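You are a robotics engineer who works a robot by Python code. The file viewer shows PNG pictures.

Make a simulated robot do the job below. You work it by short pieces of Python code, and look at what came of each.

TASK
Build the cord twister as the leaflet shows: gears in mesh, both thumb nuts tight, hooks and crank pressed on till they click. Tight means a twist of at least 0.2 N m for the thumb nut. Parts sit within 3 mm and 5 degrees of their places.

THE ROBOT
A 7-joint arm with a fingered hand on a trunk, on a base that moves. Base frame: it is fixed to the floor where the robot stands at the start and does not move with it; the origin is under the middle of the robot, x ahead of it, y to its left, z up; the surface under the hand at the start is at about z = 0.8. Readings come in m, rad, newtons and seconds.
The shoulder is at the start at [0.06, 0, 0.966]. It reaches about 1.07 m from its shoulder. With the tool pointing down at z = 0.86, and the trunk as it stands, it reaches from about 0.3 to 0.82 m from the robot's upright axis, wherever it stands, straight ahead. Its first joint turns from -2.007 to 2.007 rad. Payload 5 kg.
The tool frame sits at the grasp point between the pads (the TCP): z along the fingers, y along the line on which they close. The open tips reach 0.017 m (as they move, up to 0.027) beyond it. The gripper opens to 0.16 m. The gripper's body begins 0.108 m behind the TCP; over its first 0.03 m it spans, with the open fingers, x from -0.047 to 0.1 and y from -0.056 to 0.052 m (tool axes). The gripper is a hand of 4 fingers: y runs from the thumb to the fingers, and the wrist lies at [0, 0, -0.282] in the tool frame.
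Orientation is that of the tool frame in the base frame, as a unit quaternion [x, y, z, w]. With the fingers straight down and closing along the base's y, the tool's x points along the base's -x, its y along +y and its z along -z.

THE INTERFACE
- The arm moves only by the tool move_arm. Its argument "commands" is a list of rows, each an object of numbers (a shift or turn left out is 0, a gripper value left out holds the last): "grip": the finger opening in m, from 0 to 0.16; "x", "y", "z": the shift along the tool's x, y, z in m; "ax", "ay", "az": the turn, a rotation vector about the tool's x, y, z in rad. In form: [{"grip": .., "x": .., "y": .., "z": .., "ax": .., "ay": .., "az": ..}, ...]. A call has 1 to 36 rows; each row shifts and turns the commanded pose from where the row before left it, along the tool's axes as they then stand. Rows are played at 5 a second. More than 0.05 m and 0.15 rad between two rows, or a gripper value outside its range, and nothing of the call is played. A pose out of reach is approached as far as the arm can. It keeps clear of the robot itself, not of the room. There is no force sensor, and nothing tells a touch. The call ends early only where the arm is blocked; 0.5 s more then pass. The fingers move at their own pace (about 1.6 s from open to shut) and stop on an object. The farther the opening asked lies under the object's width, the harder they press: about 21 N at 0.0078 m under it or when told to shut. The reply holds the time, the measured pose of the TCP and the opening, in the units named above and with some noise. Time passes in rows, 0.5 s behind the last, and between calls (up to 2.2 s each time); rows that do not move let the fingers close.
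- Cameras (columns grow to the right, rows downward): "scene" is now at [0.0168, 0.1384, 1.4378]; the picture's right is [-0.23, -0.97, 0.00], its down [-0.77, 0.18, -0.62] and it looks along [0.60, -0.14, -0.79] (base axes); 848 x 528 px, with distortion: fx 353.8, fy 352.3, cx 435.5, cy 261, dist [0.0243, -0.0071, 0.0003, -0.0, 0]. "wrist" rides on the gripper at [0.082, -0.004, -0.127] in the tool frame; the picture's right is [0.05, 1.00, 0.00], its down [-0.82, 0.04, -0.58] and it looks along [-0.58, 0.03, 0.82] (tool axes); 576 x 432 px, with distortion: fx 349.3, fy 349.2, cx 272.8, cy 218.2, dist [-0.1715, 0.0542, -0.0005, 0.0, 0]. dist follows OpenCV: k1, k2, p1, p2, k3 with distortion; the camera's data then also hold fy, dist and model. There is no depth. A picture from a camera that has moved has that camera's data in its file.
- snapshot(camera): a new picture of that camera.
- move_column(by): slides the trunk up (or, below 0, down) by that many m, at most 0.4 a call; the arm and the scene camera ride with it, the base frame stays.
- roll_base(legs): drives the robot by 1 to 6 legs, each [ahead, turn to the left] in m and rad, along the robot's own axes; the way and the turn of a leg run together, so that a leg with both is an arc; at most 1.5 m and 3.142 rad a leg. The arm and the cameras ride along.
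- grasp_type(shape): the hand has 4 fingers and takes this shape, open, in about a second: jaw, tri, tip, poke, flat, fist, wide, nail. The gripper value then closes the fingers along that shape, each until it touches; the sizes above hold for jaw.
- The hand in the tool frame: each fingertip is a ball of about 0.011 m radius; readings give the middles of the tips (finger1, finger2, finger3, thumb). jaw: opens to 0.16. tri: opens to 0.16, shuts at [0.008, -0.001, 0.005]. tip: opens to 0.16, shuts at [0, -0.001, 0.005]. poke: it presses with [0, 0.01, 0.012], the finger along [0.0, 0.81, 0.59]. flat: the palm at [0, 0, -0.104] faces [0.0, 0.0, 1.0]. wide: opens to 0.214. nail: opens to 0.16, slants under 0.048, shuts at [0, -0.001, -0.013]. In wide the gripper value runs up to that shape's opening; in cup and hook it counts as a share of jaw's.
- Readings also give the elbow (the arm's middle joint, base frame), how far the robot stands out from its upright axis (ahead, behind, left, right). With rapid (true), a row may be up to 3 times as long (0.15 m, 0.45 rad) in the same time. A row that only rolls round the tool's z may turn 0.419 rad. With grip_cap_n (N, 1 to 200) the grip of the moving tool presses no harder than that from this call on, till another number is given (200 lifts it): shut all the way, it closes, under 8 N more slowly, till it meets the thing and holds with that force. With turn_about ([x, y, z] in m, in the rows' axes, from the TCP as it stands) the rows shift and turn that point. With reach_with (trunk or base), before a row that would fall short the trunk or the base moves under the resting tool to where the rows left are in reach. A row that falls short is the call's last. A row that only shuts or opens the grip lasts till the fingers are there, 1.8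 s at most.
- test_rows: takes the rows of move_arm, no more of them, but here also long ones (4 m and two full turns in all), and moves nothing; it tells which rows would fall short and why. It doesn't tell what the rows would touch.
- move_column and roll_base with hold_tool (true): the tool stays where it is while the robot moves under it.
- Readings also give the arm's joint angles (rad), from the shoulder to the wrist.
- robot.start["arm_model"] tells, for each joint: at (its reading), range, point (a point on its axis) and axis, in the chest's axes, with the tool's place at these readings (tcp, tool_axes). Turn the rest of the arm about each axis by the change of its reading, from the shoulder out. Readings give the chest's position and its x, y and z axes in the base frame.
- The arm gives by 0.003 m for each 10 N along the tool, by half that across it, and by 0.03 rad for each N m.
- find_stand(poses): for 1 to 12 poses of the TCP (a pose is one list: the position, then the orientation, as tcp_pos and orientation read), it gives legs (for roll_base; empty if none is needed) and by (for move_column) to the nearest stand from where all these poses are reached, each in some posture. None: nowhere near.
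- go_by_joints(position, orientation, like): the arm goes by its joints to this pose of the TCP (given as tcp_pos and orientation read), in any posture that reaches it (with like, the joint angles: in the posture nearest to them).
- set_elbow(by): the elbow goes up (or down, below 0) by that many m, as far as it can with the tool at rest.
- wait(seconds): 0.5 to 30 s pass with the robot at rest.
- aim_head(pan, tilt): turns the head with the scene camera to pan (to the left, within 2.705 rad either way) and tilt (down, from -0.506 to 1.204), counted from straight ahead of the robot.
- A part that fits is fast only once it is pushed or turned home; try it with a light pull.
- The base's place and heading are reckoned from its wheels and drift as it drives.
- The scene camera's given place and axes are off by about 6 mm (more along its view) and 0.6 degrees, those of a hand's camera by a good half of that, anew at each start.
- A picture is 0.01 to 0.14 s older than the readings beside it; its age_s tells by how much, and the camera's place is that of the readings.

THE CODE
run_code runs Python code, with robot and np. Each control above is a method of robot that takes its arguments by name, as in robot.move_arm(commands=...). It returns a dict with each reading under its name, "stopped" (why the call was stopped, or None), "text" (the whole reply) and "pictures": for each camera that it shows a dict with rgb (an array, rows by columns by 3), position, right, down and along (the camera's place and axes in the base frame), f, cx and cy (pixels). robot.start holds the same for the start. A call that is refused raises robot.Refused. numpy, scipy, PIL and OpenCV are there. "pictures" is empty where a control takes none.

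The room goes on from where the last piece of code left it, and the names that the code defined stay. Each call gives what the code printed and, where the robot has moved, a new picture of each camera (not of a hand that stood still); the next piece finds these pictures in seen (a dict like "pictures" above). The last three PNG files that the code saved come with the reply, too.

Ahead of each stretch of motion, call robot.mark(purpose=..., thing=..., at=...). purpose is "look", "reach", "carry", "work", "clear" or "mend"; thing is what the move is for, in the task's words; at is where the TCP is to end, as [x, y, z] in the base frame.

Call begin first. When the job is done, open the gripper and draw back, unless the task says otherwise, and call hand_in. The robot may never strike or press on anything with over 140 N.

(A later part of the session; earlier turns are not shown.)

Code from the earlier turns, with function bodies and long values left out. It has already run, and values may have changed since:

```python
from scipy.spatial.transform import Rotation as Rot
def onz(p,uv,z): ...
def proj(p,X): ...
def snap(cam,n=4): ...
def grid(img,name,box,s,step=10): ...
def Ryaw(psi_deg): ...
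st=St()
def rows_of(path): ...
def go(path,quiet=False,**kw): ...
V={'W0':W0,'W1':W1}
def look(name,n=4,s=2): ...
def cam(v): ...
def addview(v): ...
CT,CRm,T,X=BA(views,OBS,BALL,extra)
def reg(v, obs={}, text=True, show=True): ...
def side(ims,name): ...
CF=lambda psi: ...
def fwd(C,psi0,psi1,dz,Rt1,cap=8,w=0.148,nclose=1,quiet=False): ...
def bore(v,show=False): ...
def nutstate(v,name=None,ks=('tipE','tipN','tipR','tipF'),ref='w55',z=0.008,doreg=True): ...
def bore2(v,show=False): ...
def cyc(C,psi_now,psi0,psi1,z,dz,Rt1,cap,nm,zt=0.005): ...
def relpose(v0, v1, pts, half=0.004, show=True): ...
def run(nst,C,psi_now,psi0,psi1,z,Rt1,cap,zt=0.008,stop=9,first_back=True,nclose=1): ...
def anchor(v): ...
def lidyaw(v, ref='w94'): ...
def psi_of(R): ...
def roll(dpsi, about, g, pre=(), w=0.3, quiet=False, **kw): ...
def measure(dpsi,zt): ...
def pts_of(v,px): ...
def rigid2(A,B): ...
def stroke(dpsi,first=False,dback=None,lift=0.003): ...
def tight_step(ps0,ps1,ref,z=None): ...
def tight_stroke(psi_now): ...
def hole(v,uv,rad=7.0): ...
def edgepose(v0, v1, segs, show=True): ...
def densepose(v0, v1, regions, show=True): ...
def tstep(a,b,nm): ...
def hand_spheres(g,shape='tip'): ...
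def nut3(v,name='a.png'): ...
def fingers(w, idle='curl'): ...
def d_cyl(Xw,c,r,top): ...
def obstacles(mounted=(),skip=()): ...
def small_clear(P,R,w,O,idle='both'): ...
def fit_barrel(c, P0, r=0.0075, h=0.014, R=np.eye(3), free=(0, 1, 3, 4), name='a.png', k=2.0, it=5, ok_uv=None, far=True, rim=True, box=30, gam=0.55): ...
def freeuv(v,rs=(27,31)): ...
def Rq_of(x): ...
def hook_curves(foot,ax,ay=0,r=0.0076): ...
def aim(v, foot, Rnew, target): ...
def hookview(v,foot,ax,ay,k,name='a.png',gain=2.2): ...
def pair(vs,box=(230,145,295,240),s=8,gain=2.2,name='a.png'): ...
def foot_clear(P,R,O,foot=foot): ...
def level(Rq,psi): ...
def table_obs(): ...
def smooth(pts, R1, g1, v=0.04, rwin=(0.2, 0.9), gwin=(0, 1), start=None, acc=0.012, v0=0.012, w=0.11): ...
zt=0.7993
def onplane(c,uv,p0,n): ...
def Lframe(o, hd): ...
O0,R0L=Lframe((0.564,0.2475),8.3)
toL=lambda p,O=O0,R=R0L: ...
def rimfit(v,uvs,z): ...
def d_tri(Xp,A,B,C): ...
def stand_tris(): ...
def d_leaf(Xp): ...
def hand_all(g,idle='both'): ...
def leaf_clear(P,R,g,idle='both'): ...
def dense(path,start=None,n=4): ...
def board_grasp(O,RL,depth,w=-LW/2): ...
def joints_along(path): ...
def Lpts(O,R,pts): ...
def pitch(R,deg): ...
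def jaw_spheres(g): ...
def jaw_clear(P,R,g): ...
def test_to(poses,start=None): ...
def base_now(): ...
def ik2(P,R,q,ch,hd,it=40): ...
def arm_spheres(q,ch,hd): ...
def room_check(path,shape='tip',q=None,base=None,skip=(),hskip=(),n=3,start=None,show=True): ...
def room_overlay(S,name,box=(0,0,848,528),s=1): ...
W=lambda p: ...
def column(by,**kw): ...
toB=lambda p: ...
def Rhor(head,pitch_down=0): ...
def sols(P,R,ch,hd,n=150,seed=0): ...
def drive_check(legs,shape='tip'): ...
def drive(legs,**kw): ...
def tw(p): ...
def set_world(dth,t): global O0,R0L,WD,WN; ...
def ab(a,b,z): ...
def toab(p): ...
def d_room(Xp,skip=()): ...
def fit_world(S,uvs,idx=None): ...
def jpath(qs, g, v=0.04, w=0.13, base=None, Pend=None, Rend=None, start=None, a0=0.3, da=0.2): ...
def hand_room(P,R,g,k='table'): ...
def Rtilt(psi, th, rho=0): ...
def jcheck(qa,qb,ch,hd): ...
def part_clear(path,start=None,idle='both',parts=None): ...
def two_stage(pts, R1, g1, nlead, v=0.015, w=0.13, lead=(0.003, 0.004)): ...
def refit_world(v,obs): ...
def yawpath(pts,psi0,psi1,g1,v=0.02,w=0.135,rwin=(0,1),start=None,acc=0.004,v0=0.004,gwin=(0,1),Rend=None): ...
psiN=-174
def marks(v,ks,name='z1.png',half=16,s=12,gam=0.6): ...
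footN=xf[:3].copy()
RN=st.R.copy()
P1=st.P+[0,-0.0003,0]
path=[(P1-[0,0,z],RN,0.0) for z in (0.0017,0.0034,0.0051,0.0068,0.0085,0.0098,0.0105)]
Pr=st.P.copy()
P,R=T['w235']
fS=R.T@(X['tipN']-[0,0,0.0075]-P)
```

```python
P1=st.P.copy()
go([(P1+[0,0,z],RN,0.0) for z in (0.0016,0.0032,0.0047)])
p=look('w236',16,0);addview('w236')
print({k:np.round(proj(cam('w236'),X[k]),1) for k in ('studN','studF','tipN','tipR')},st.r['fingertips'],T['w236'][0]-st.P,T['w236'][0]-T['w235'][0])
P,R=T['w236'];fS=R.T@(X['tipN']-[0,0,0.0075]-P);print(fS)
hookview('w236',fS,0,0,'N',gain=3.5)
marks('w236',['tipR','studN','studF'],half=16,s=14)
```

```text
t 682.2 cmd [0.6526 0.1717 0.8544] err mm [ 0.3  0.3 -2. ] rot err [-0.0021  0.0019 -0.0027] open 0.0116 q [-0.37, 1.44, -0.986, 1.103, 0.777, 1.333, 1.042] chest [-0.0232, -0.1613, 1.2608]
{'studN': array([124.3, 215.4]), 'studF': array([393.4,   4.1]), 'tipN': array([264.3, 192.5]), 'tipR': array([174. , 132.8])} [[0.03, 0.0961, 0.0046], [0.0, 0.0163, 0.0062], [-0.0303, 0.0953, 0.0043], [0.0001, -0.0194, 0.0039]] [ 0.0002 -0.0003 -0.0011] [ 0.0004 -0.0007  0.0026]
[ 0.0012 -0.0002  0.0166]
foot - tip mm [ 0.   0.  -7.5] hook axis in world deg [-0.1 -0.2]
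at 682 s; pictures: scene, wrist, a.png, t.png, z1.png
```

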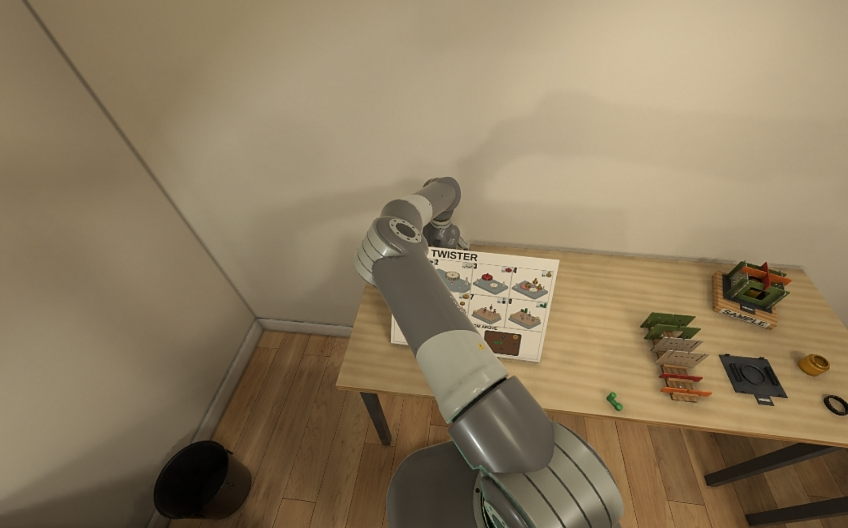

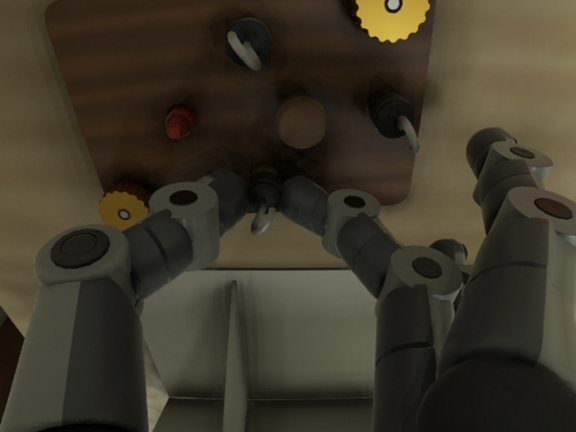

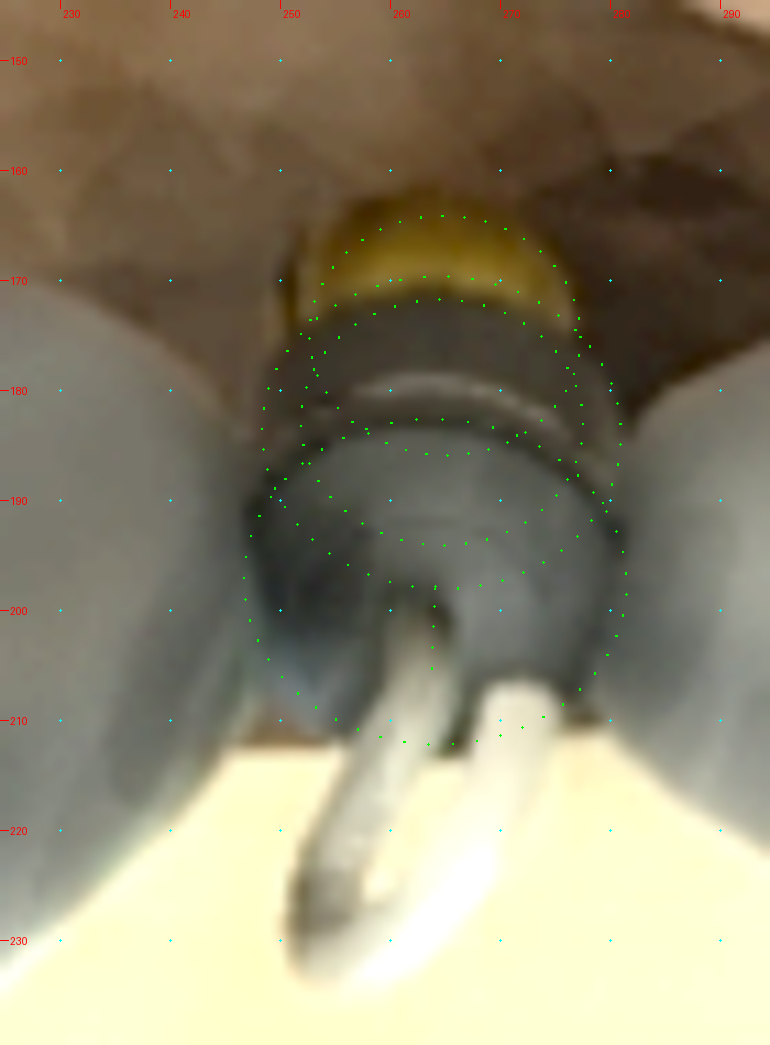

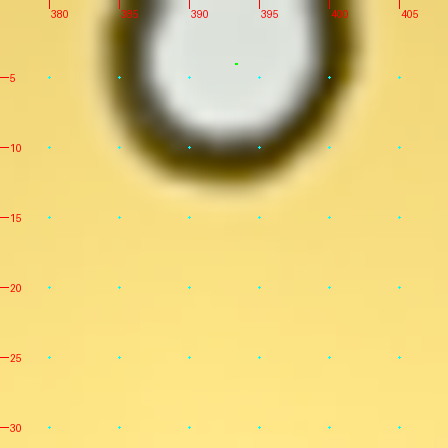

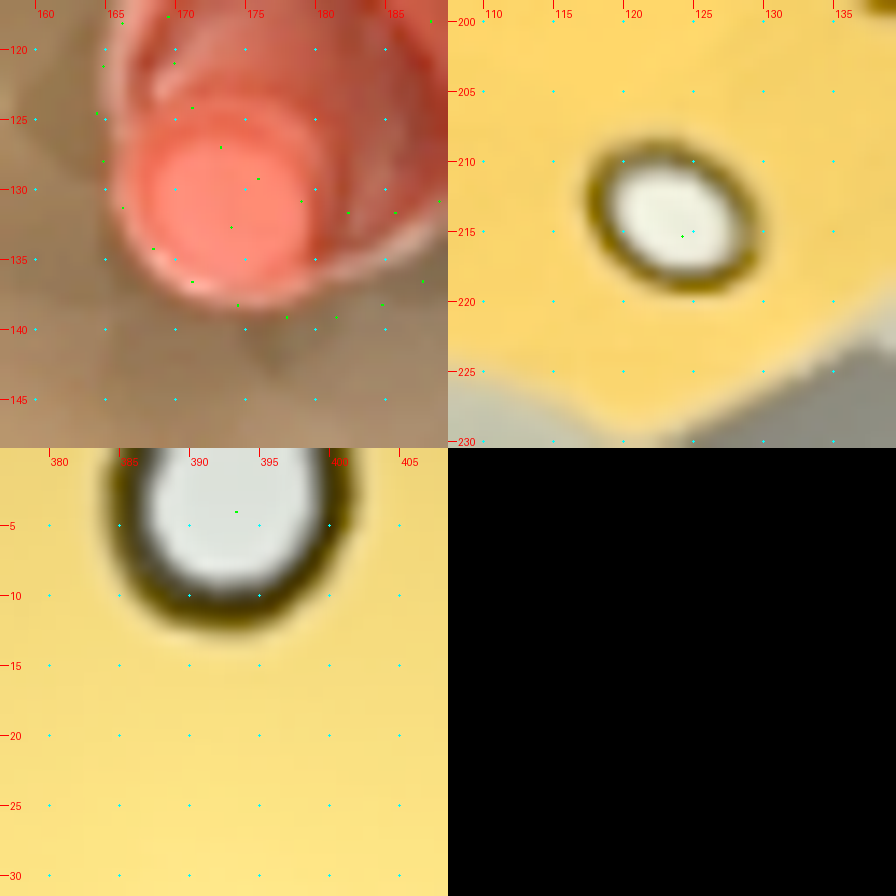

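```python
S22=snap('scene',8)
crB=ab(0.2908,-0.454,zt);crH=ab(0.3097,-0.4371,zt)
print('crank by scene',proj(S22,[crB+[0,0,0.012],crH+[0,0,0.034]]))
grid(S22['rgb'],'z1.png',(595,380,635,420),20,step=5)
ch,hd=base_now()
Ps=st.P-[0,0,0.0027];start=(Ps,RN,0.028)
for psiC in (-307,-295,-287):
    Phc=crB+[0,0,0.062]
    path=yawpath([Ps+[0,0,0.055],ab(0.675,0.005,1.0),ab(0.645,-0.08,1.105),ab(0.55,-0.21,1.135),ab(0.41,-0.365,1.05),ab(0.305,-0.447,0.925),Phc],psiN,psiC,0.028,v=0.042,rwin=(0.3,0.9),start=start,acc=0.006,v0=0.005)
    print(psiC,len(path));m,qc=room_check(path,'tip',hskip=('twister',),start=start)
    back=yawpath([ab(0.30,-0.45,0.92),ab(0.41,-0.365,1.05),ab(0.57,-0.19,1.14),ab(0.70,-0.03,1.11),ab(0.728,0.045,1.0),X['tipR']*[1,1,0]+[0,0,0.885]],psiC,-255,0.0,v=0.04,rwin=(0.1,0.7),start=(crB+[0,0,0.018],Ryaw(psiC),0.0))
    print(len(back));m,qr=room_check(back,'tip',q=qc,hskip=('twister',),start=(crB+[0,0,0.018],Ryaw(psiC),0.0))
```

```text
crank by scene [[615.3677 406.254 ]
 [609.9606 394.8446]]
-307 33
{'hand-leaf': (28, 18), 'hand-table': (34, 0), 'hand-wall': (46, 2), 'arm-leaf': (48, 0), 'hand-kit': (52, 32), 'arm-wall': (90, 2)} 
 q end [ 0.12  1.52 -1.23  2.18  1.29  1.5   1.58] min [-0.44  0.92 -1.52  1.11  0.43  1.33  0.78] max [ 0.12  1.52 -0.98  2.2   1.29  1.6   1.65] elbow [ 0.4  -0.    1.27]
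35
{'hand-table': (0, 0), 'hand-leaf': (20, 25), 'arm-wall': (45, 27), 'hand-wall': (46, 27), 'hand-kit': (58, 3), 'arm-leaf': (60, 34), 'arm-kit': (136, 0)} 
 q end [-0.38  1.62 -1.38  0.88  0.99  1.67  2.42] min [-0.46  1.13 -1.6   0.85  0.55  1.47  1.58] max [ 0.13  1.62 -1.16  2.21  1.39  1.97  2.42] elbow [0.29 0.15 1.23]
-295 32
{'hand-leaf': (28, 17), 'hand-table': (34, 0), 'hand-wall': (46, 2), 'arm-leaf': (48, 0), 'hand-kit': (62, 31), 'arm-wall': (90, 2)} 
 q end [ 0.14  1.46 -1.2   2.18  1.29  1.42  1.39] min [-0.44  0.91 -1.5   1.11  0.43  1.33  0.79] max [ 0.14  1.46 -0.98  2.2   1.29  1.6   1.48] elbow [ 0.4  -0.01  1.29]
35
{'hand-table': (0, 0), 'hand-leaf': (20, 25), 'arm-wall': (45, 27), 'hand-wall': (46, 27), 'hand-kit': (59, 0), 'arm-leaf': (60, 34), 'arm-kit': (136, 0)} 
 q end [-0.38  1.62 -1.38  0.88  0.99  1.67  2.42] min [-0.46  1.12 -1.58  0.85  0.54  1.4   1.39] max [ 0.16  1.62 -1.13  2.21  1.39  1.96  2.42] elbow [0.29 0.15 1.23]
-287 31
{'hand-leaf': (29, 17), 'hand-table': (34, 0), 'hand-wall': (46, 2), 'arm-leaf': (48, 0), 'hand-kit': (69, 30), 'arm-wall': (90, 2)} 
 q end [ 0.15  1.42 -1.18  2.18  1.29  1.38  1.27] min [-0.44  0.91 -1.48  1.11  0.43  1.33  0.78] max [ 0.15  1.44 -0.98  2.2   1.29  1.59  1.36] elbow [ 0.4  -0.02  1.3 ]
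35
{'hand-table': (0, 0), 'hand-leaf': (20, 25), 'arm-wall': (45, 27), 'hand-wall': (46, 27), 'hand-kit': (47, 0), 'arm-leaf': (60, 34), 'arm-kit': (136, 0)} 
 q end [-0.38  1.62 -1.38  0.88  0.98  1.67  2.42] min [-0.46  1.1  -1.57  0.85  0.54  1.35  1.26] max [ 0.17  1.62 -1.11  2.21  1.39  1.96  2.42] elbow [0.29 0.15 1.23]
at 682 s; pictures: z1.png
```

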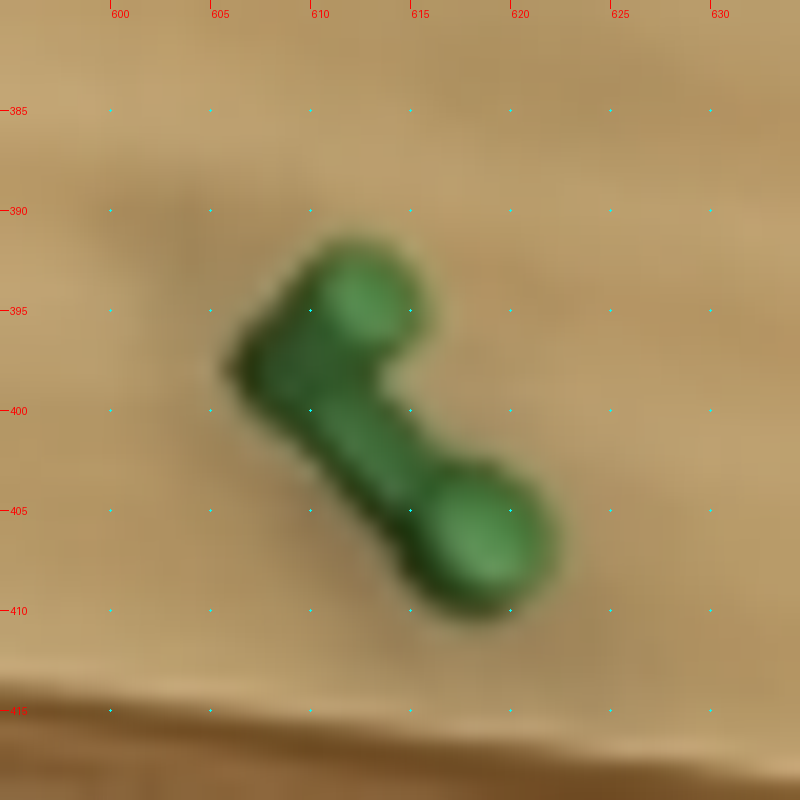

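```python
psiC=-304
Phc=ab(0.291,-0.457,zt+0.064)
path=yawpath([Ps+[0,0,0.055],ab(0.68,0.01,1.0),ab(0.655,-0.07,1.115),ab(0.55,-0.21,1.15),ab(0.405,-0.365,1.06),ab(0.305,-0.449,0.93),Phc],psiN,psiC,0.028,v=0.043,rwin=(0.33,0.92),start=start,acc=0.006,v0=0.005)
print(len(path));m,qc=room_check(path,'tip',hskip=('twister',),start=start)
O=obstacles(('E','F','N'),());print([(round(d*1e3,1),k) for d,k in (small_clear(P,R,0.028,O) for P,R,g in path[:8])])
print([np.round((p_[0]-Ps)*1e3,1) for p_ in path[:5]])
if m>0.03 and len(path)<=36:
    robot.mark(purpose='clear',thing='hook',at=(Ps+[0,0,0.055]).tolist())
    go([(Ps,RN,0.0),(Ps,RN,0.028)],grip_cap_n=200)
    p=look('w237',12,2);addview('w237');print(st.r['fingertips'])
    print(robot.test_rows(commands=rows_of(path))['text'])
```

```text
33
{'hand-table': (34, 0), 'hand-leaf': (41, 18), 'hand-wall': (47, 2), 'arm-leaf': (48, 0), 'hand-kit': (52, 32), 'arm-wall': (91, 2)} 
 q end [ 0.13  1.49 -1.22  2.17  1.28  1.47  1.54] min [-0.44  0.89 -1.52  1.11  0.39  1.33  0.76] max [ 0.13  1.49 -0.98  2.2   1.28  1.62  1.59] elbow [ 0.4  -0.01  1.28]
[(np.float64(5.6), 'hookN'), (np.float64(5.8), 'wireN'), (np.float64(5.6), 'wireN'), (np.float64(17.8), 'wireN'), (np.float64(43.0), 'wireN'), (np.float64(73.1), 'leaf'), (np.float64(70.8), 'leaf'), (np.float64(69.2), 'leaf')]
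[array([-0. ,  0.2,  4.9]), array([-0.1,  0.5, 15.7]), array([-0.1,  0.7, 32.4]), array([ 0., -0., 55.]), array([ 0.4, -2.9, 83.4])]
t 683.8 cmd [0.6526 0.1717 0.8517] err mm [-0.   0.   0.9] rot err [-0.0021  0.0019 -0.0027] open 0.0275 q [-0.368, 1.442, -0.984, 1.101, 0.778, 1.33, 1.042] chest [-0.0234, -0.1615, 1.2608]
[[0.0298, 0.1199, -0.0113], [-0.0003, 0.0248, 0.0064], [-0.0302, 0.1204, -0.0111], [-0.0003, -0.0276, 0.0047]]
every row is in reach
fingertips at the last pose, as now bent (base frame): [[0.244, -0.337, 0.874], [0.34, -0.366, 0.857], [0.278, -0.287, 0.874], [0.383, -0.395, 0.859]]
at 684 s; pictures: scene, wrist, w237.png
```

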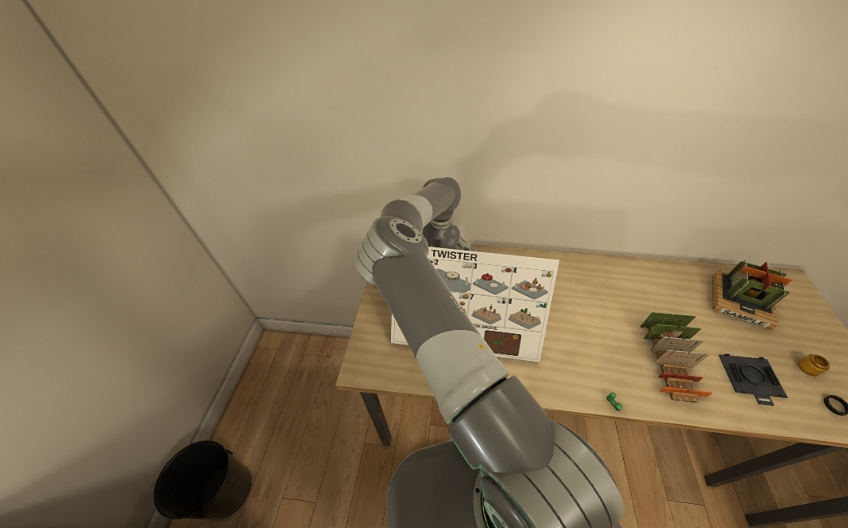

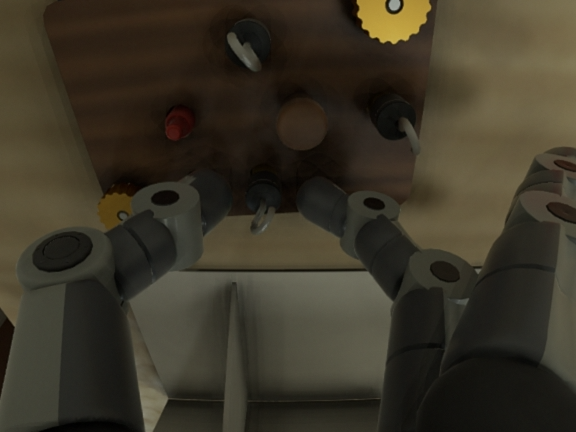

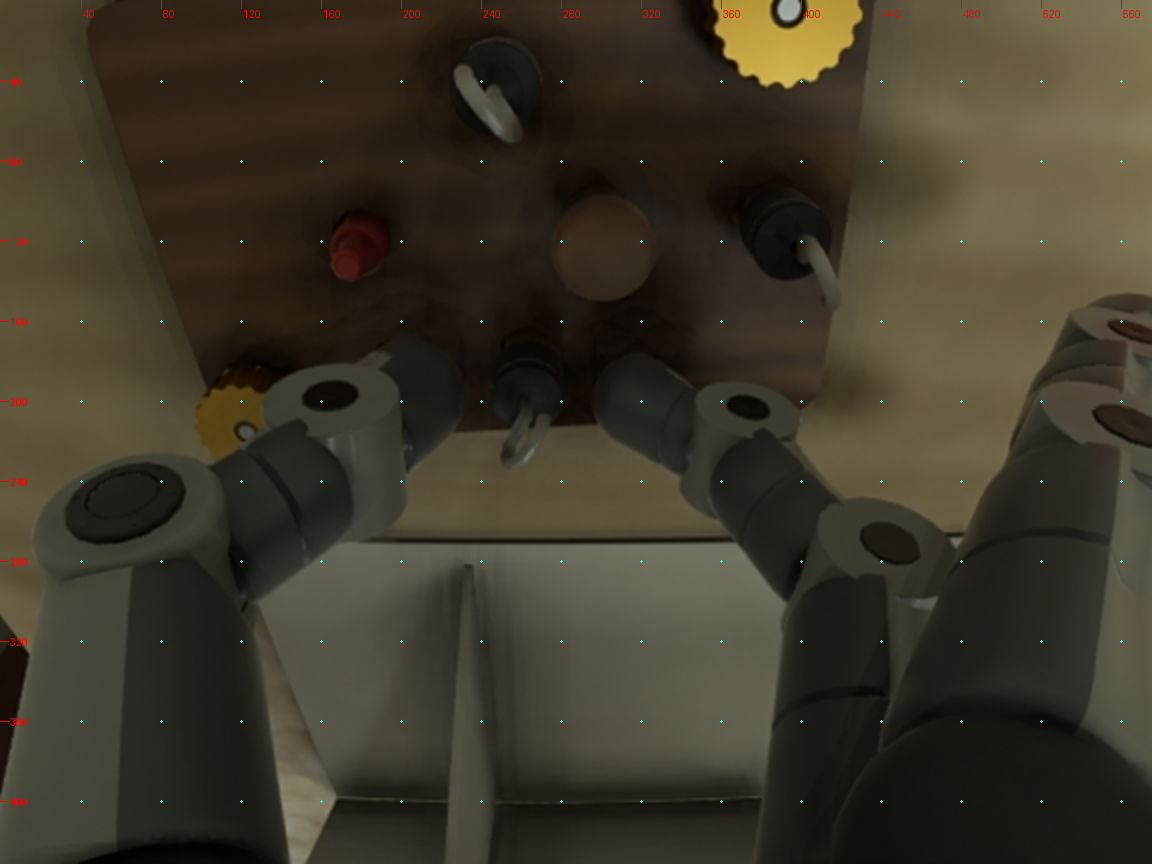

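```python
c=cam('w237')
print('rib foot',toab(onz(c,(233.5,283),zt+0.003)),'model',toab(Lpts(O0,R0L,[(-0.009,-0.084,0.003)])),'plate edge',toab(onz(c,np.array([(200,270.5),(360,271.)]),zt+0.002)))
print('rib line px',np.round(proj(c,Lpts(O0,R0L,[(-0.009-0.066*t,-0.084,0.003+0.202*t) for t in (0,0.2,0.4,0.5)])),1))
robot.mark(purpose='reach',thing='crank',at=(Phc-[0,0,0.045]).tolist())
go(path)
p=look('w238',12,2);addview('w238');print(st.r['fingertips'],st.r['elbow'])
```

```text
rib foot [0.5844 0.0579 0.8023] model [[0.5874 0.058  0.8023]] plate edge [[ 0.5965  0.0803  0.8013]
 [ 0.5912 -0.0319  0.8013]]
rib line px [[232.8 280.1]
 [229.1 338.9]
 [225.1 408.1]
 [223.  446.8]]
t 690.9 cmd [ 0.3616 -0.3805  0.8633] err mm [-2.6  1.6 -0.4] rot err [ 0.0027 -0.0008 -0.0009] open 0.0276 q [0.133, 1.492, -1.225, 2.178, 1.279, 1.477, 1.532] chest [-0.0242, -0.1609, 1.2587]
[[0.031, 0.1251, -0.0145], [0.0, 0.0246, 0.0057], [-0.0298, 0.1251, -0.0153], [-0.0003, -0.0276, 0.0047]] [0.3941, -0.0098, 1.2757]
at 691 s; pictures: scene, wrist, w238.png
```

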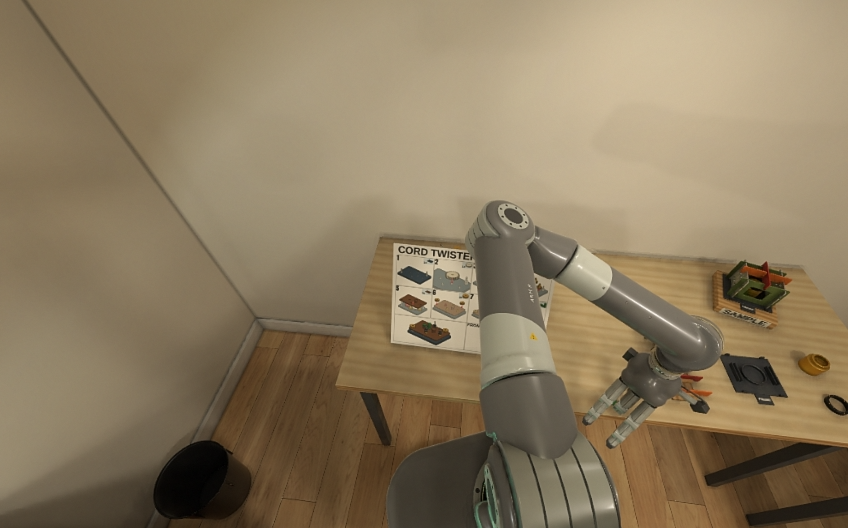

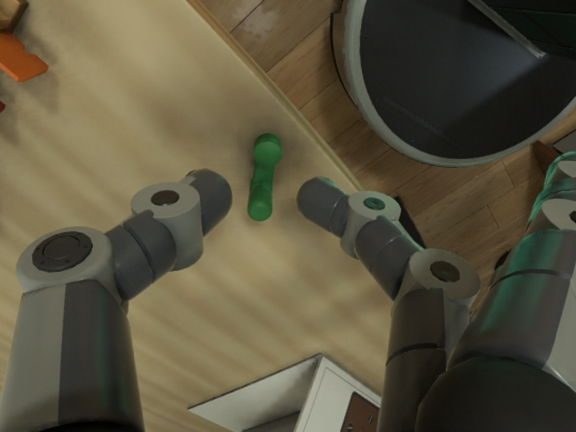

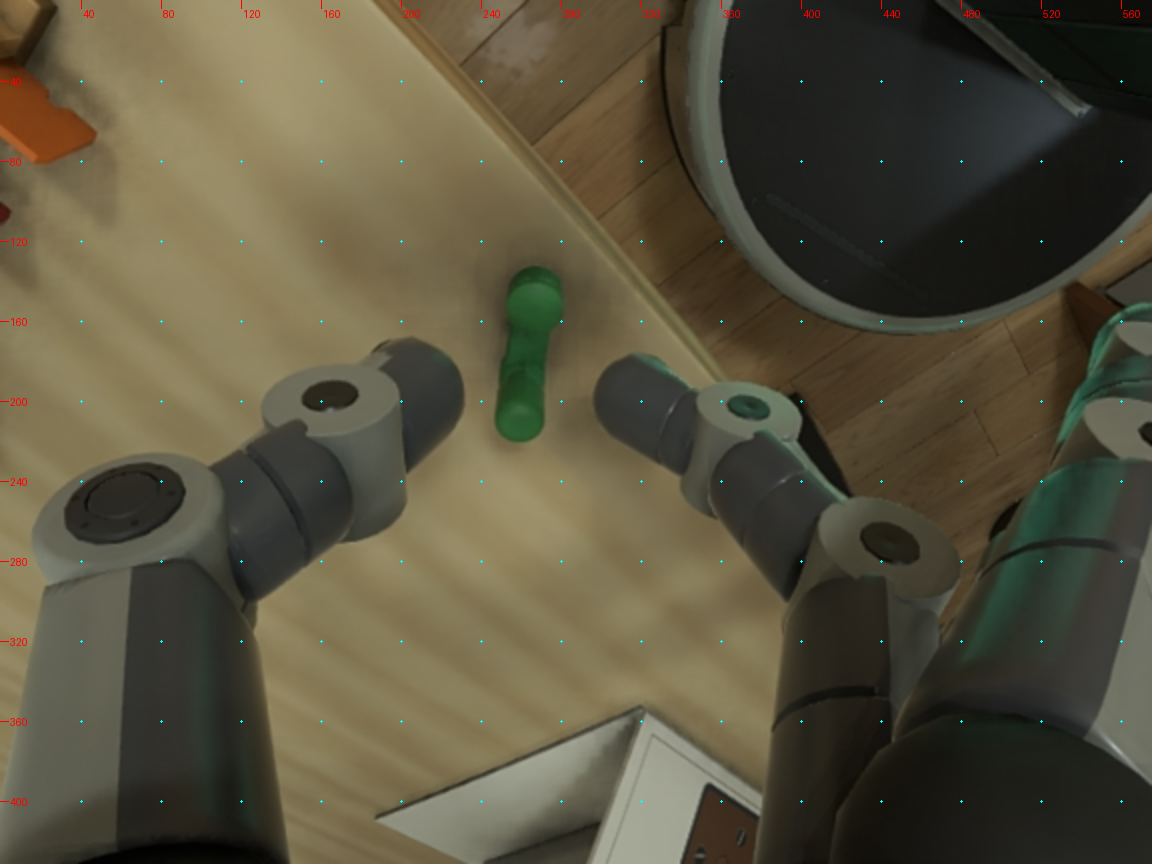

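```python
p=look('w238',14,0);addview('w238');c=cam('w238')
print('leaflet corners',toab(onz(c,np.array([(187.5,408),(321,353)]),zt+0.003)),toab(Lpts(O0,R0L,[(0,-0.42,0),(-0.194,-0.42,0)])))
f0=onz(c,(267,145),zt+0.0005)
xc=fit_barrel(c,f0,r=0.0078,h=0.0118,free=(0,1,3,4),name='a.png',box=40,k=3,rim=True,ok_uv=lambda uv:~((abs(uv[:,0]-265)<11)&(uv[:,1]>155)))
hT_=onz(c,(259,208.5),zt+0.033);print('hub',toab(xc[:3]),'handle top',toab(hT_),np.linalg.norm((hT_-xc[:3])[:2]),np.degrees(np.arctan2(*(hT_-xc[:3])[[1,0]])))
print(T['w238'][0]-st.P)
```

```text
leaflet corners [[ 0.5773 -0.2806  0.8023]
 [ 0.3893 -0.2717  0.8023]] [[ 0.584  -0.2781  0.7993]
 [ 0.3902 -0.271   0.7993]]
foot mm [ 358.5  -379.47  799.8 ] r 7.95 h 12.02 tilt deg [0. 0.] n [33, 13, 21] rms 0.12
hub [ 0.2881 -0.4554  0.7998] handle top [ 0.3061 -0.4418  0.8323] 0.02254480287088149 48.28711809171454
[-0.0026  0.0011 -0.0003]
at 691 s; pictures: a.png
```

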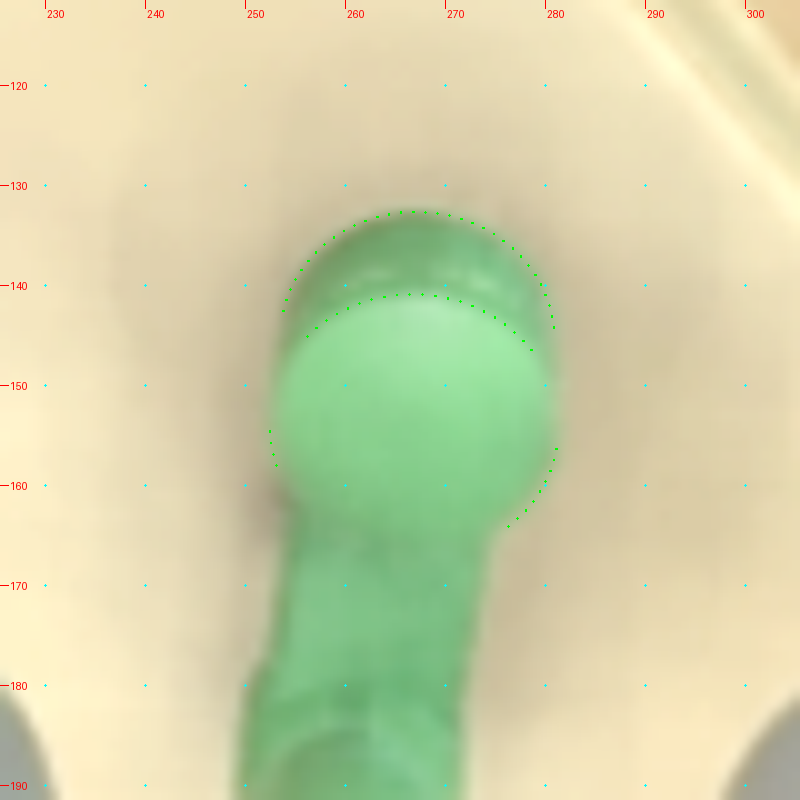

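```python
footC=xc[:3].copy();RC=Ryaw(-308)
Pg=aim('w238',np.array([0,-0.0015,0.0182]),RC,footC);print(Pg-st.P)
path=smooth([Pg+[0,0,0.018],Pg],RC,0.028,v=0.009,acc=0.002,v0=0.002,rwin=(0,0.6));print(len(path))
hdl=footC+0.025*np.array([np.cos(np.radians(48.3)),np.sin(np.radians(48.3)),0])
print(part_clear(path,parts={'handle':(hdl,0.007,zt+0.034)}),part_clear(path,parts={'hub':(footC,0.0078,zt+0.012)}));room_check(path,'tip')
go(path)
p=look('w239',12,2);addview('w239');c=cam('w239');print(st.r['fingertips'],T['w239'][0])
xc2=fit_barrel(c,footC,r=0.0079,h=0.012,free=(0,1,3,4),name='a.png',box=40,k=3,rim=True,ok_uv=lambda uv:~((abs(uv[:,0]-263)<13)&(uv[:,1]>197)))
P,R=T['w239'];print('foot in tool',R.T@(xc2[:3]-P))
```

```text
[-0.0017  0.0009 -0.045 ]
9
(np.float64(0.016014518382567077), 'handle', 5) (np.float64(0.005023852330208158), 'hub', 8)
{'hand-table': (0, 8), 'hand-kit': (50, 8), 'arm-leaf': (134, 8), 'arm-kit': (135, 8)} 
 q end [ 0.14  1.58 -1.16  2.14  1.39  1.46  1.61] min [ 0.13  1.49 -1.23  2.14  1.28  1.46  1.54] max [ 0.14  1.58 -1.16  2.17  1.39  1.48  1.61] elbow [ 0.4  -0.01  1.24]
t 693.0 cmd [ 0.3599 -0.3796  0.8183] err mm [-1.4  1.3  0.9] rot err [ 0.0009  0.0027 -0.0008] open 0.0276 q [0.145, 1.573, -1.155, 2.136, 1.384, 1.454, 1.606] chest [-0.0242, -0.1609, 1.2588]
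[[0.031, 0.1251, -0.0145], [0.0, 0.0246, 0.0057], [-0.0298, 0.1251, -0.0153], [-0.0003, -0.0276, 0.0047]] [ 0.359  -0.379   0.8186]
foot mm [ 359.04 -379.77  799.8 ] r 7.84 h 11.8 tilt deg [0. 0.] n [34, 15, 22] rms 0.18
foot in tool [ 0.0006 -0.0006  0.0188]
at 693 s; pictures: scene, wrist, w239.png, a.png
```

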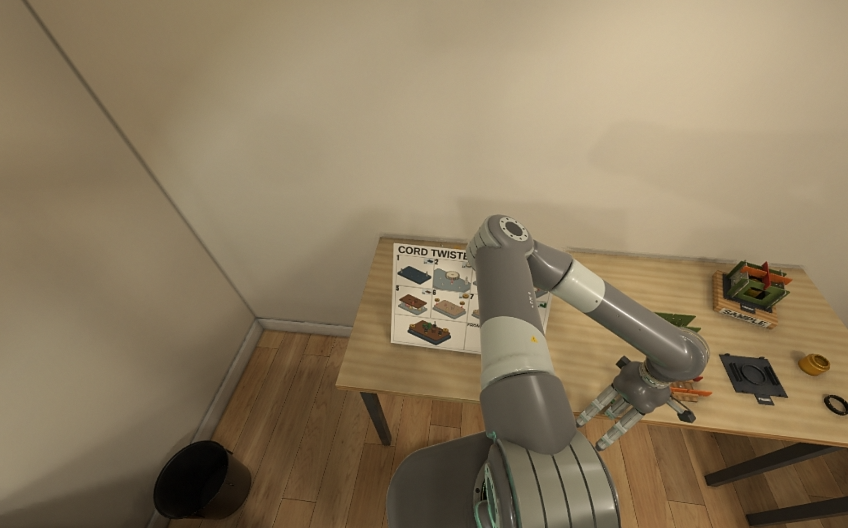

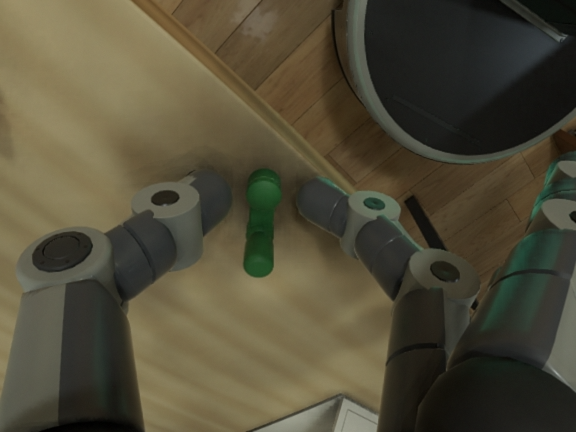

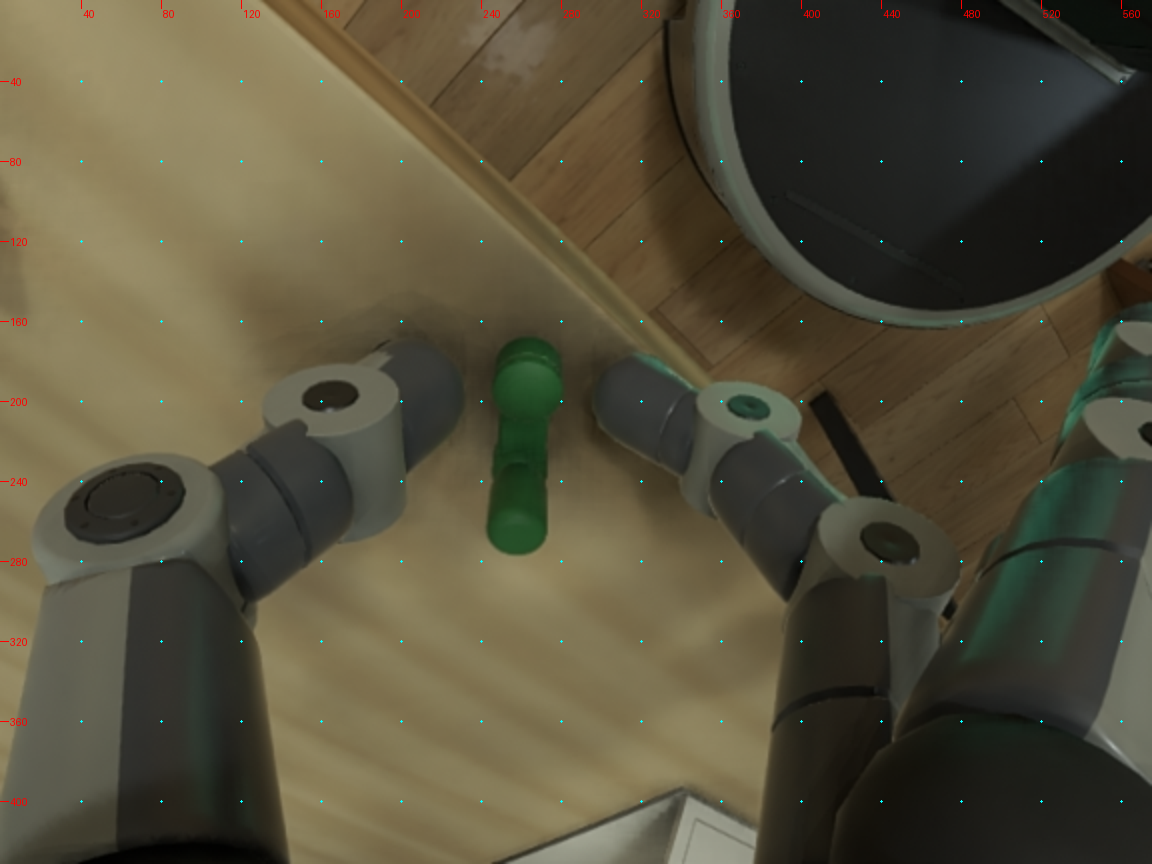

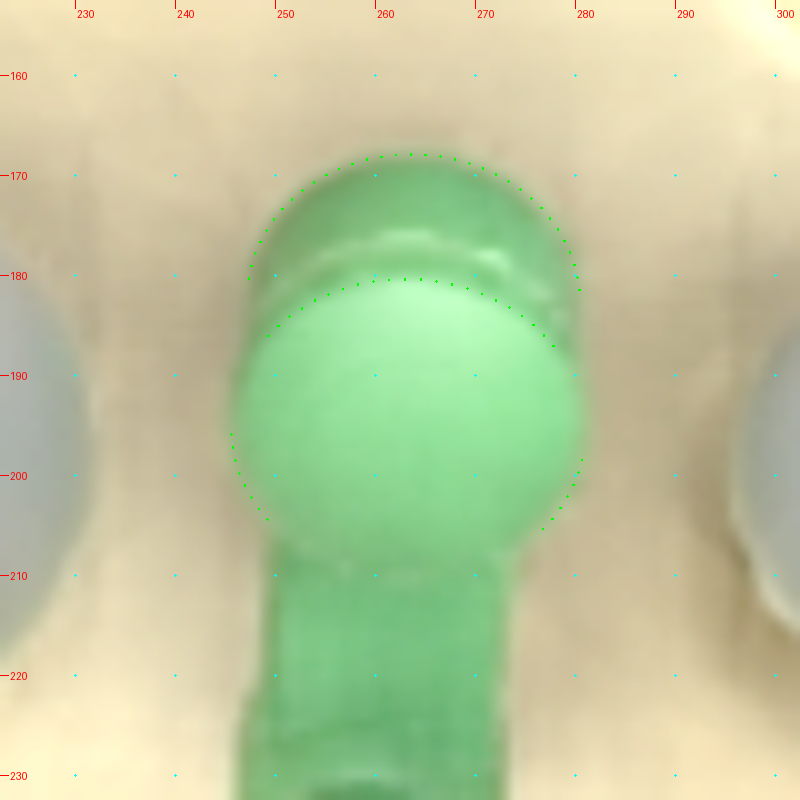

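```python
P1=st.P+RC@[0.0005,0,0.0013]
go([(P1,RC,0.028),(P1,RC,0.0)],grip_cap_n=7)
p=look('w240',10,0);addview('w240');print(st.r['fingertips'],T['w240'][0]-st.P)
robot.mark(purpose='carry',thing='crank',at=(X['tipR']*[1,1,0]+[0,0,0.856]).tolist())
go([(P1+[0,0,z],RC,0.0) for z in (0.002,0.007,0.015,0.024,0.031,0.035)])
p=look('w241',10,0);addview('w241');print(st.r['fingertips'],T['w241'][0]-st.P)
ims=[grid((255*(V[v]['rgb']/255.)**0.6).astype(np.uint8),None,(225,155,300,295),7,step=10) for v in ('w240','w241')]
side(ims,'z1.png')
```

```text
t 693.9 cmd [ 0.3596 -0.38    0.817 ] err mm [-1.2 -0.4  2.2] rot err [-0.0027 -0.0036 -0.0008] open 0.0144 q [0.147, 1.574, -1.155, 2.138, 1.391, 1.452, 1.602] chest [-0.0244, -0.1608, 1.2588]
[[0.031, 0.1251, -0.0145], [0.0, 0.0174, 0.0071], [-0.0298, 0.1251, -0.0153], [0.0, -0.0207, 0.0042]] [-0.0008  0.0002  0.0022]
t 695.6 cmd [ 0.3596 -0.38    0.852 ] err mm [0.2 0.3 0.7] rot err [ 0.0018  0.0009 -0.0008] open 0.0122 q [0.131, 1.518, -1.213, 2.171, 1.304, 1.482, 1.599] chest [-0.0241, -0.1609, 1.2589]
[[0.0299, 0.098, 0.0031], [-0.0002, 0.0153, 0.0053], [-0.0304, 0.1023, 0.0014], [-0.0002, -0.0196, 0.0042]] [-0.0005  0.0008  0.0002]
at 696 s; pictures: scene, wrist, z1.png
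```

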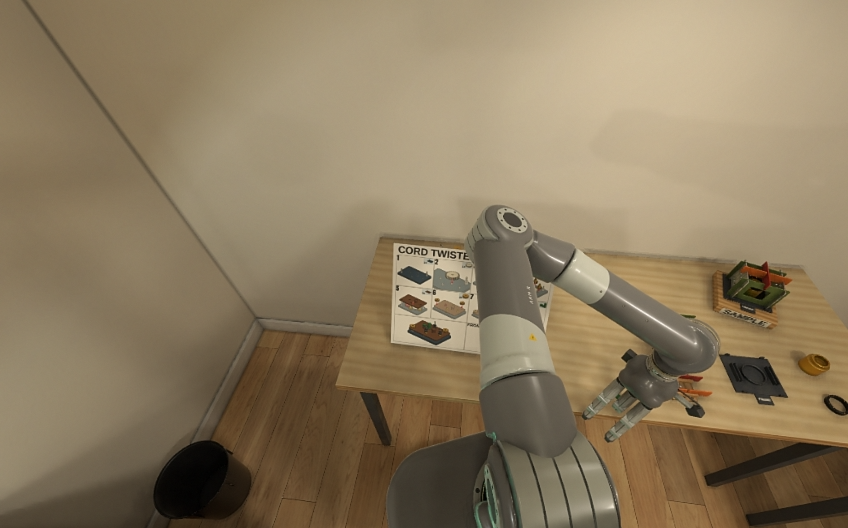

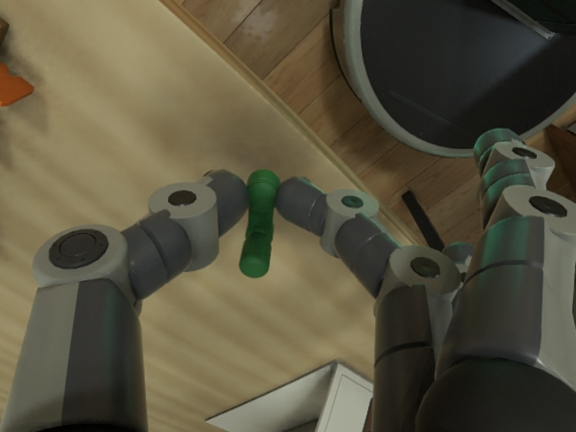

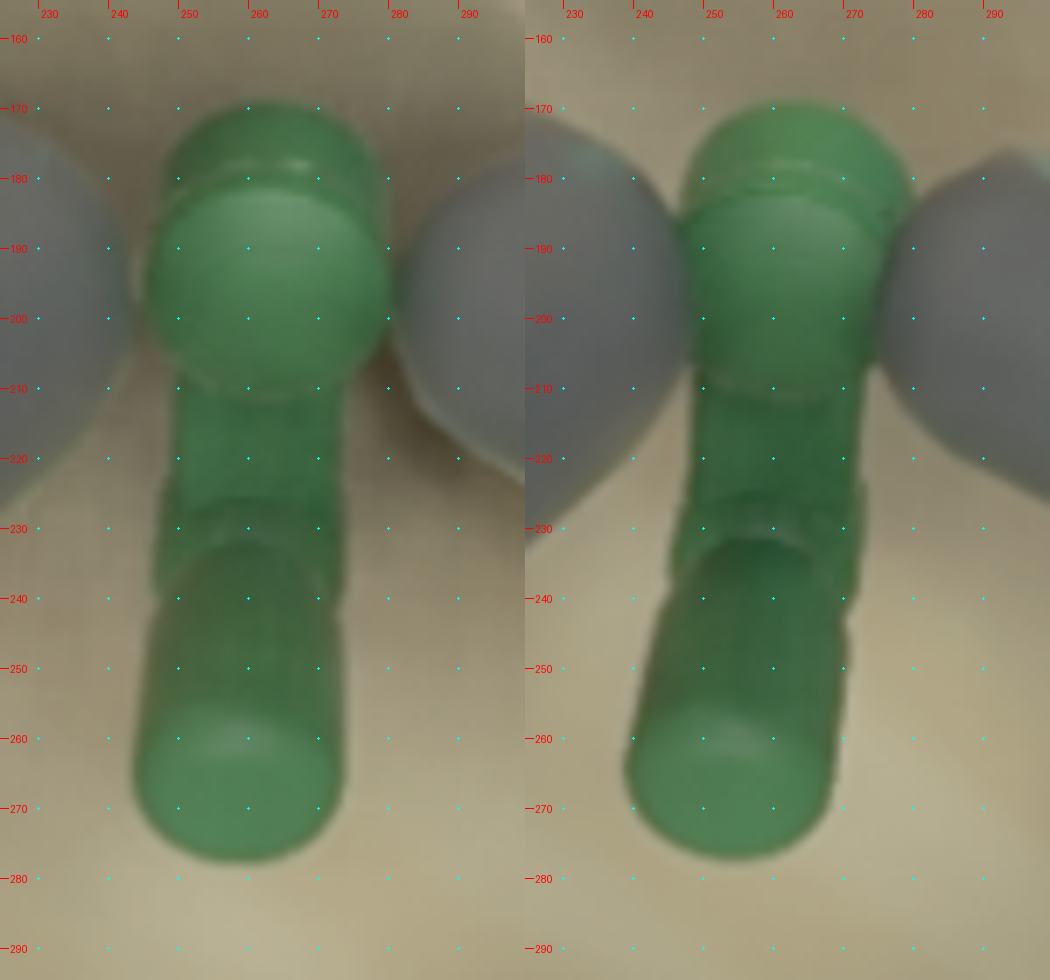

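```python
Rq=Rot.from_rotvec(np.radians([-3.0,0,0])).as_matrix()
print('handle top shifts to tool y',(Rq@[0,0,-0.03])[1])
psiR=-255
for ps in (-260,-257,-255,-252,-249):
    R=level(Rq,ps);P=X['tipR']*[1,1,0]+[0,0,0.850];O=obstacles(('E','F','N'),('R',))
    print(ps,[(round(d*1e3,1),k) for d,k in (small_clear(P,R,0.012,O),small_clear(P,R,0.026,O))],[round(leaf_clear(P+[0,0,dz],R,0.02)*1e3) for dz in (0,0.02,0.04,0.08,0.12,0.16,0.2,0.22)])
RR=level(Rq,psiR);print(np.round(RR,3))
PR=X['tipR']*[1,1,0]+[0,0,0.887]
for mid in ([ab(0.58,-0.19,1.15),ab(0.715,-0.04,1.125),ab(0.738,0.045,1.01)],[ab(0.58,-0.20,1.15),ab(0.72,-0.06,1.125),ab(0.742,0.035,1.02),ab(0.725,0.06,0.935)]):
    back=yawpath([ab(0.305,-0.445,0.93),ab(0.41,-0.36,1.065),*mid,PR],-308,psiR,0.0,v=0.038,rwin=(0.1,0.65),Rend=RR,acc=0.005,v0=0.005)
    print(len(back));m,qr=room_check(back,'tip',hskip=('twister',))
    print(min((small_clear(P,R,0.0125,O) for P,R,g in dense(back)),key=lambda t:t[0]),[round(leaf_clear(P,R,0.0125)*1e3) for P,R,g in back])
```

```text
handle top shifts to tool y -0.001570078687288315
-260 [(np.float64(9.6), 'wireF'), (np.float64(10.6), 'wireF')] [16, 20, 24, 34, 41, 21, 11, 14]
-257 [(np.float64(11.5), 'wireF'), (np.float64(12.5), 'wireF')] [22, 26, 30, 39, 40, 20, 10, 13]
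-255 [(np.float64(12.7), 'wireF'), (np.float64(13.8), 'wireF')] [20, 23, 27, 35, 39, 19, 9, 12]
-252 [(np.float64(11.6), 'hookN'), (np.float64(12.2), 'hookN')] [14, 17, 21, 30, 39, 19, 9, 12]
-249 [(np.float64(8.3), 'leaf'), (np.float64(8.3), 'leaf')] [8, 11, 16, 27, 38, 18, 8, 11]
[[ 0.259 -0.965  0.051]
 [-0.966 -0.258  0.014]
 [ 0.    -0.052 -0.999]]
34
{'hand-leaf': (26, 33), 'hand-table': (34, 0), 'hand-wall': (37, 25), 'arm-wall': (46, 25), 'hand-kit': (57, 0), 'arm-leaf': (58, 33)} 
 q end [-0.43  1.61 -1.37  0.98  1.03  1.59  2.4 ] min [-0.46  1.11 -1.61  0.87  0.55  1.48  1.6 ] max [ 0.13  1.61 -1.22  2.21  1.3   1.95  2.4 ] elbow [0.28 0.17 1.24]
(np.float64(0.01705209157486979), 'wireN') [161, 163, 166, 171, 174, 173, 172, 169, 157, 136, 113, 88, 62, 41, 39, 50, 55, 60, 70, 64, 59, 58, 55, 45, 38, 37, 38, 50, 54, 44, 36, 31, 28, 27]
34
{'hand-leaf': (26, 33), 'hand-wall': (32, 25), 'hand-table': (34, 0), 'arm-wall': (41, 25), 'hand-kit': (57, 0), 'arm-leaf': (58, 33)} 
 q end [-0.43  1.6  -1.37  0.98  1.03  1.59  2.41] min [-0.44  1.11 -1.61  0.85  0.55  1.48  1.6 ] max [ 0.13  1.6  -1.22  2.21  1.3   1.95  2.41] elbow [0.28 0.17 1.24]
(np.float64(0.017052091574869796), 'wireN') [161, 163, 166, 171, 174, 173, 172, 168, 156, 136, 113, 88, 63, 41, 40, 52, 56, 62, 68, 62, 59, 60, 56, 48, 43, 41, 41, 52, 53, 43, 35, 30, 28, 27]
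at 696 s; pictures: none, as the robot has not moved
```

```python
psiR=-256;RR=level(Rq,psiR)
back=yawpath([ab(0.305,-0.445,0.93),ab(0.405,-0.36,1.07),ab(0.58,-0.19,1.152),ab(0.715,-0.04,1.125),ab(0.738,0.045,1.01),PR],-308,psiR,0.0,v=0.038,rwin=(0.1,0.65),Rend=RR,acc=0.005,v0=0.005)
print(len(back));m,qr=room_check(back,'tip',hskip=('twister',))
tr=robot.test_rows(commands=rows_of(back))['text'];print(tr)
if m>0.025 and len(back)<=36 and tr.startswith('every row'):
    go(back)
    p=look('w242',16,2);addview('w242');print(st.r['fingertips'],st.r['elbow'],T['w242'][0]-st.P)
    print({k:np.round(proj(cam('w242'),X[k]),1) for k in ('studN','studF','tipN','tipR','tipF','tipE')})
```

```text
34
{'hand-leaf': (28, 33), 'hand-table': (34, 0), 'hand-wall': (37, 25), 'arm-wall': (46, 25), 'hand-kit': (57, 0), 'arm-leaf': (58, 33)} 
 q end [-0.43  1.61 -1.38  0.98  1.04  1.6   2.42] min [-0.46  1.11 -1.63  0.87  0.55  1.48  1.6 ] max [ 0.13  1.61 -1.22  2.21  1.3   1.95  2.42] elbow [0.28 0.17 1.24]
every row is in reach
fingertips at the last pose, as now bent (base frame): [[0.589, 0.16, 0.879], [0.662, 0.209, 0.881], [0.57, 0.217, 0.88], [0.695, 0.217, 0.885]]
t 702.7 cmd [0.6769 0.2122 0.887 ] err mm [-1.8 -0.9 -0.1] rot err [ 0.0033  0.0029 -0.0045] open 0.0109 q [-0.433, 1.604, -1.374, 0.979, 1.025, 1.6, 2.423] chest [-0.0235, -0.1608, 1.2576]
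[[0.0302, 0.0948, 0.004], [0.0001, 0.0138, 0.0065], [-0.0299, 0.0955, 0.0038], [-0.0002, -0.0196, 0.0042]] [0.2752, 0.171, 1.2359] [-0.0009 -0.0004  0.0004]
{'studN': array([331.9, 219.6]), 'studF': array([182.4, -25.6]), 'tipN': array([336.8, 103.4]), 'tipR': array([268.1, 161.6]), 'tipF': array([206.7,  94. ]), 'tipE': array([279.2, -27.8])}
at 703 s; pictures: scene, wrist, w242.png
```

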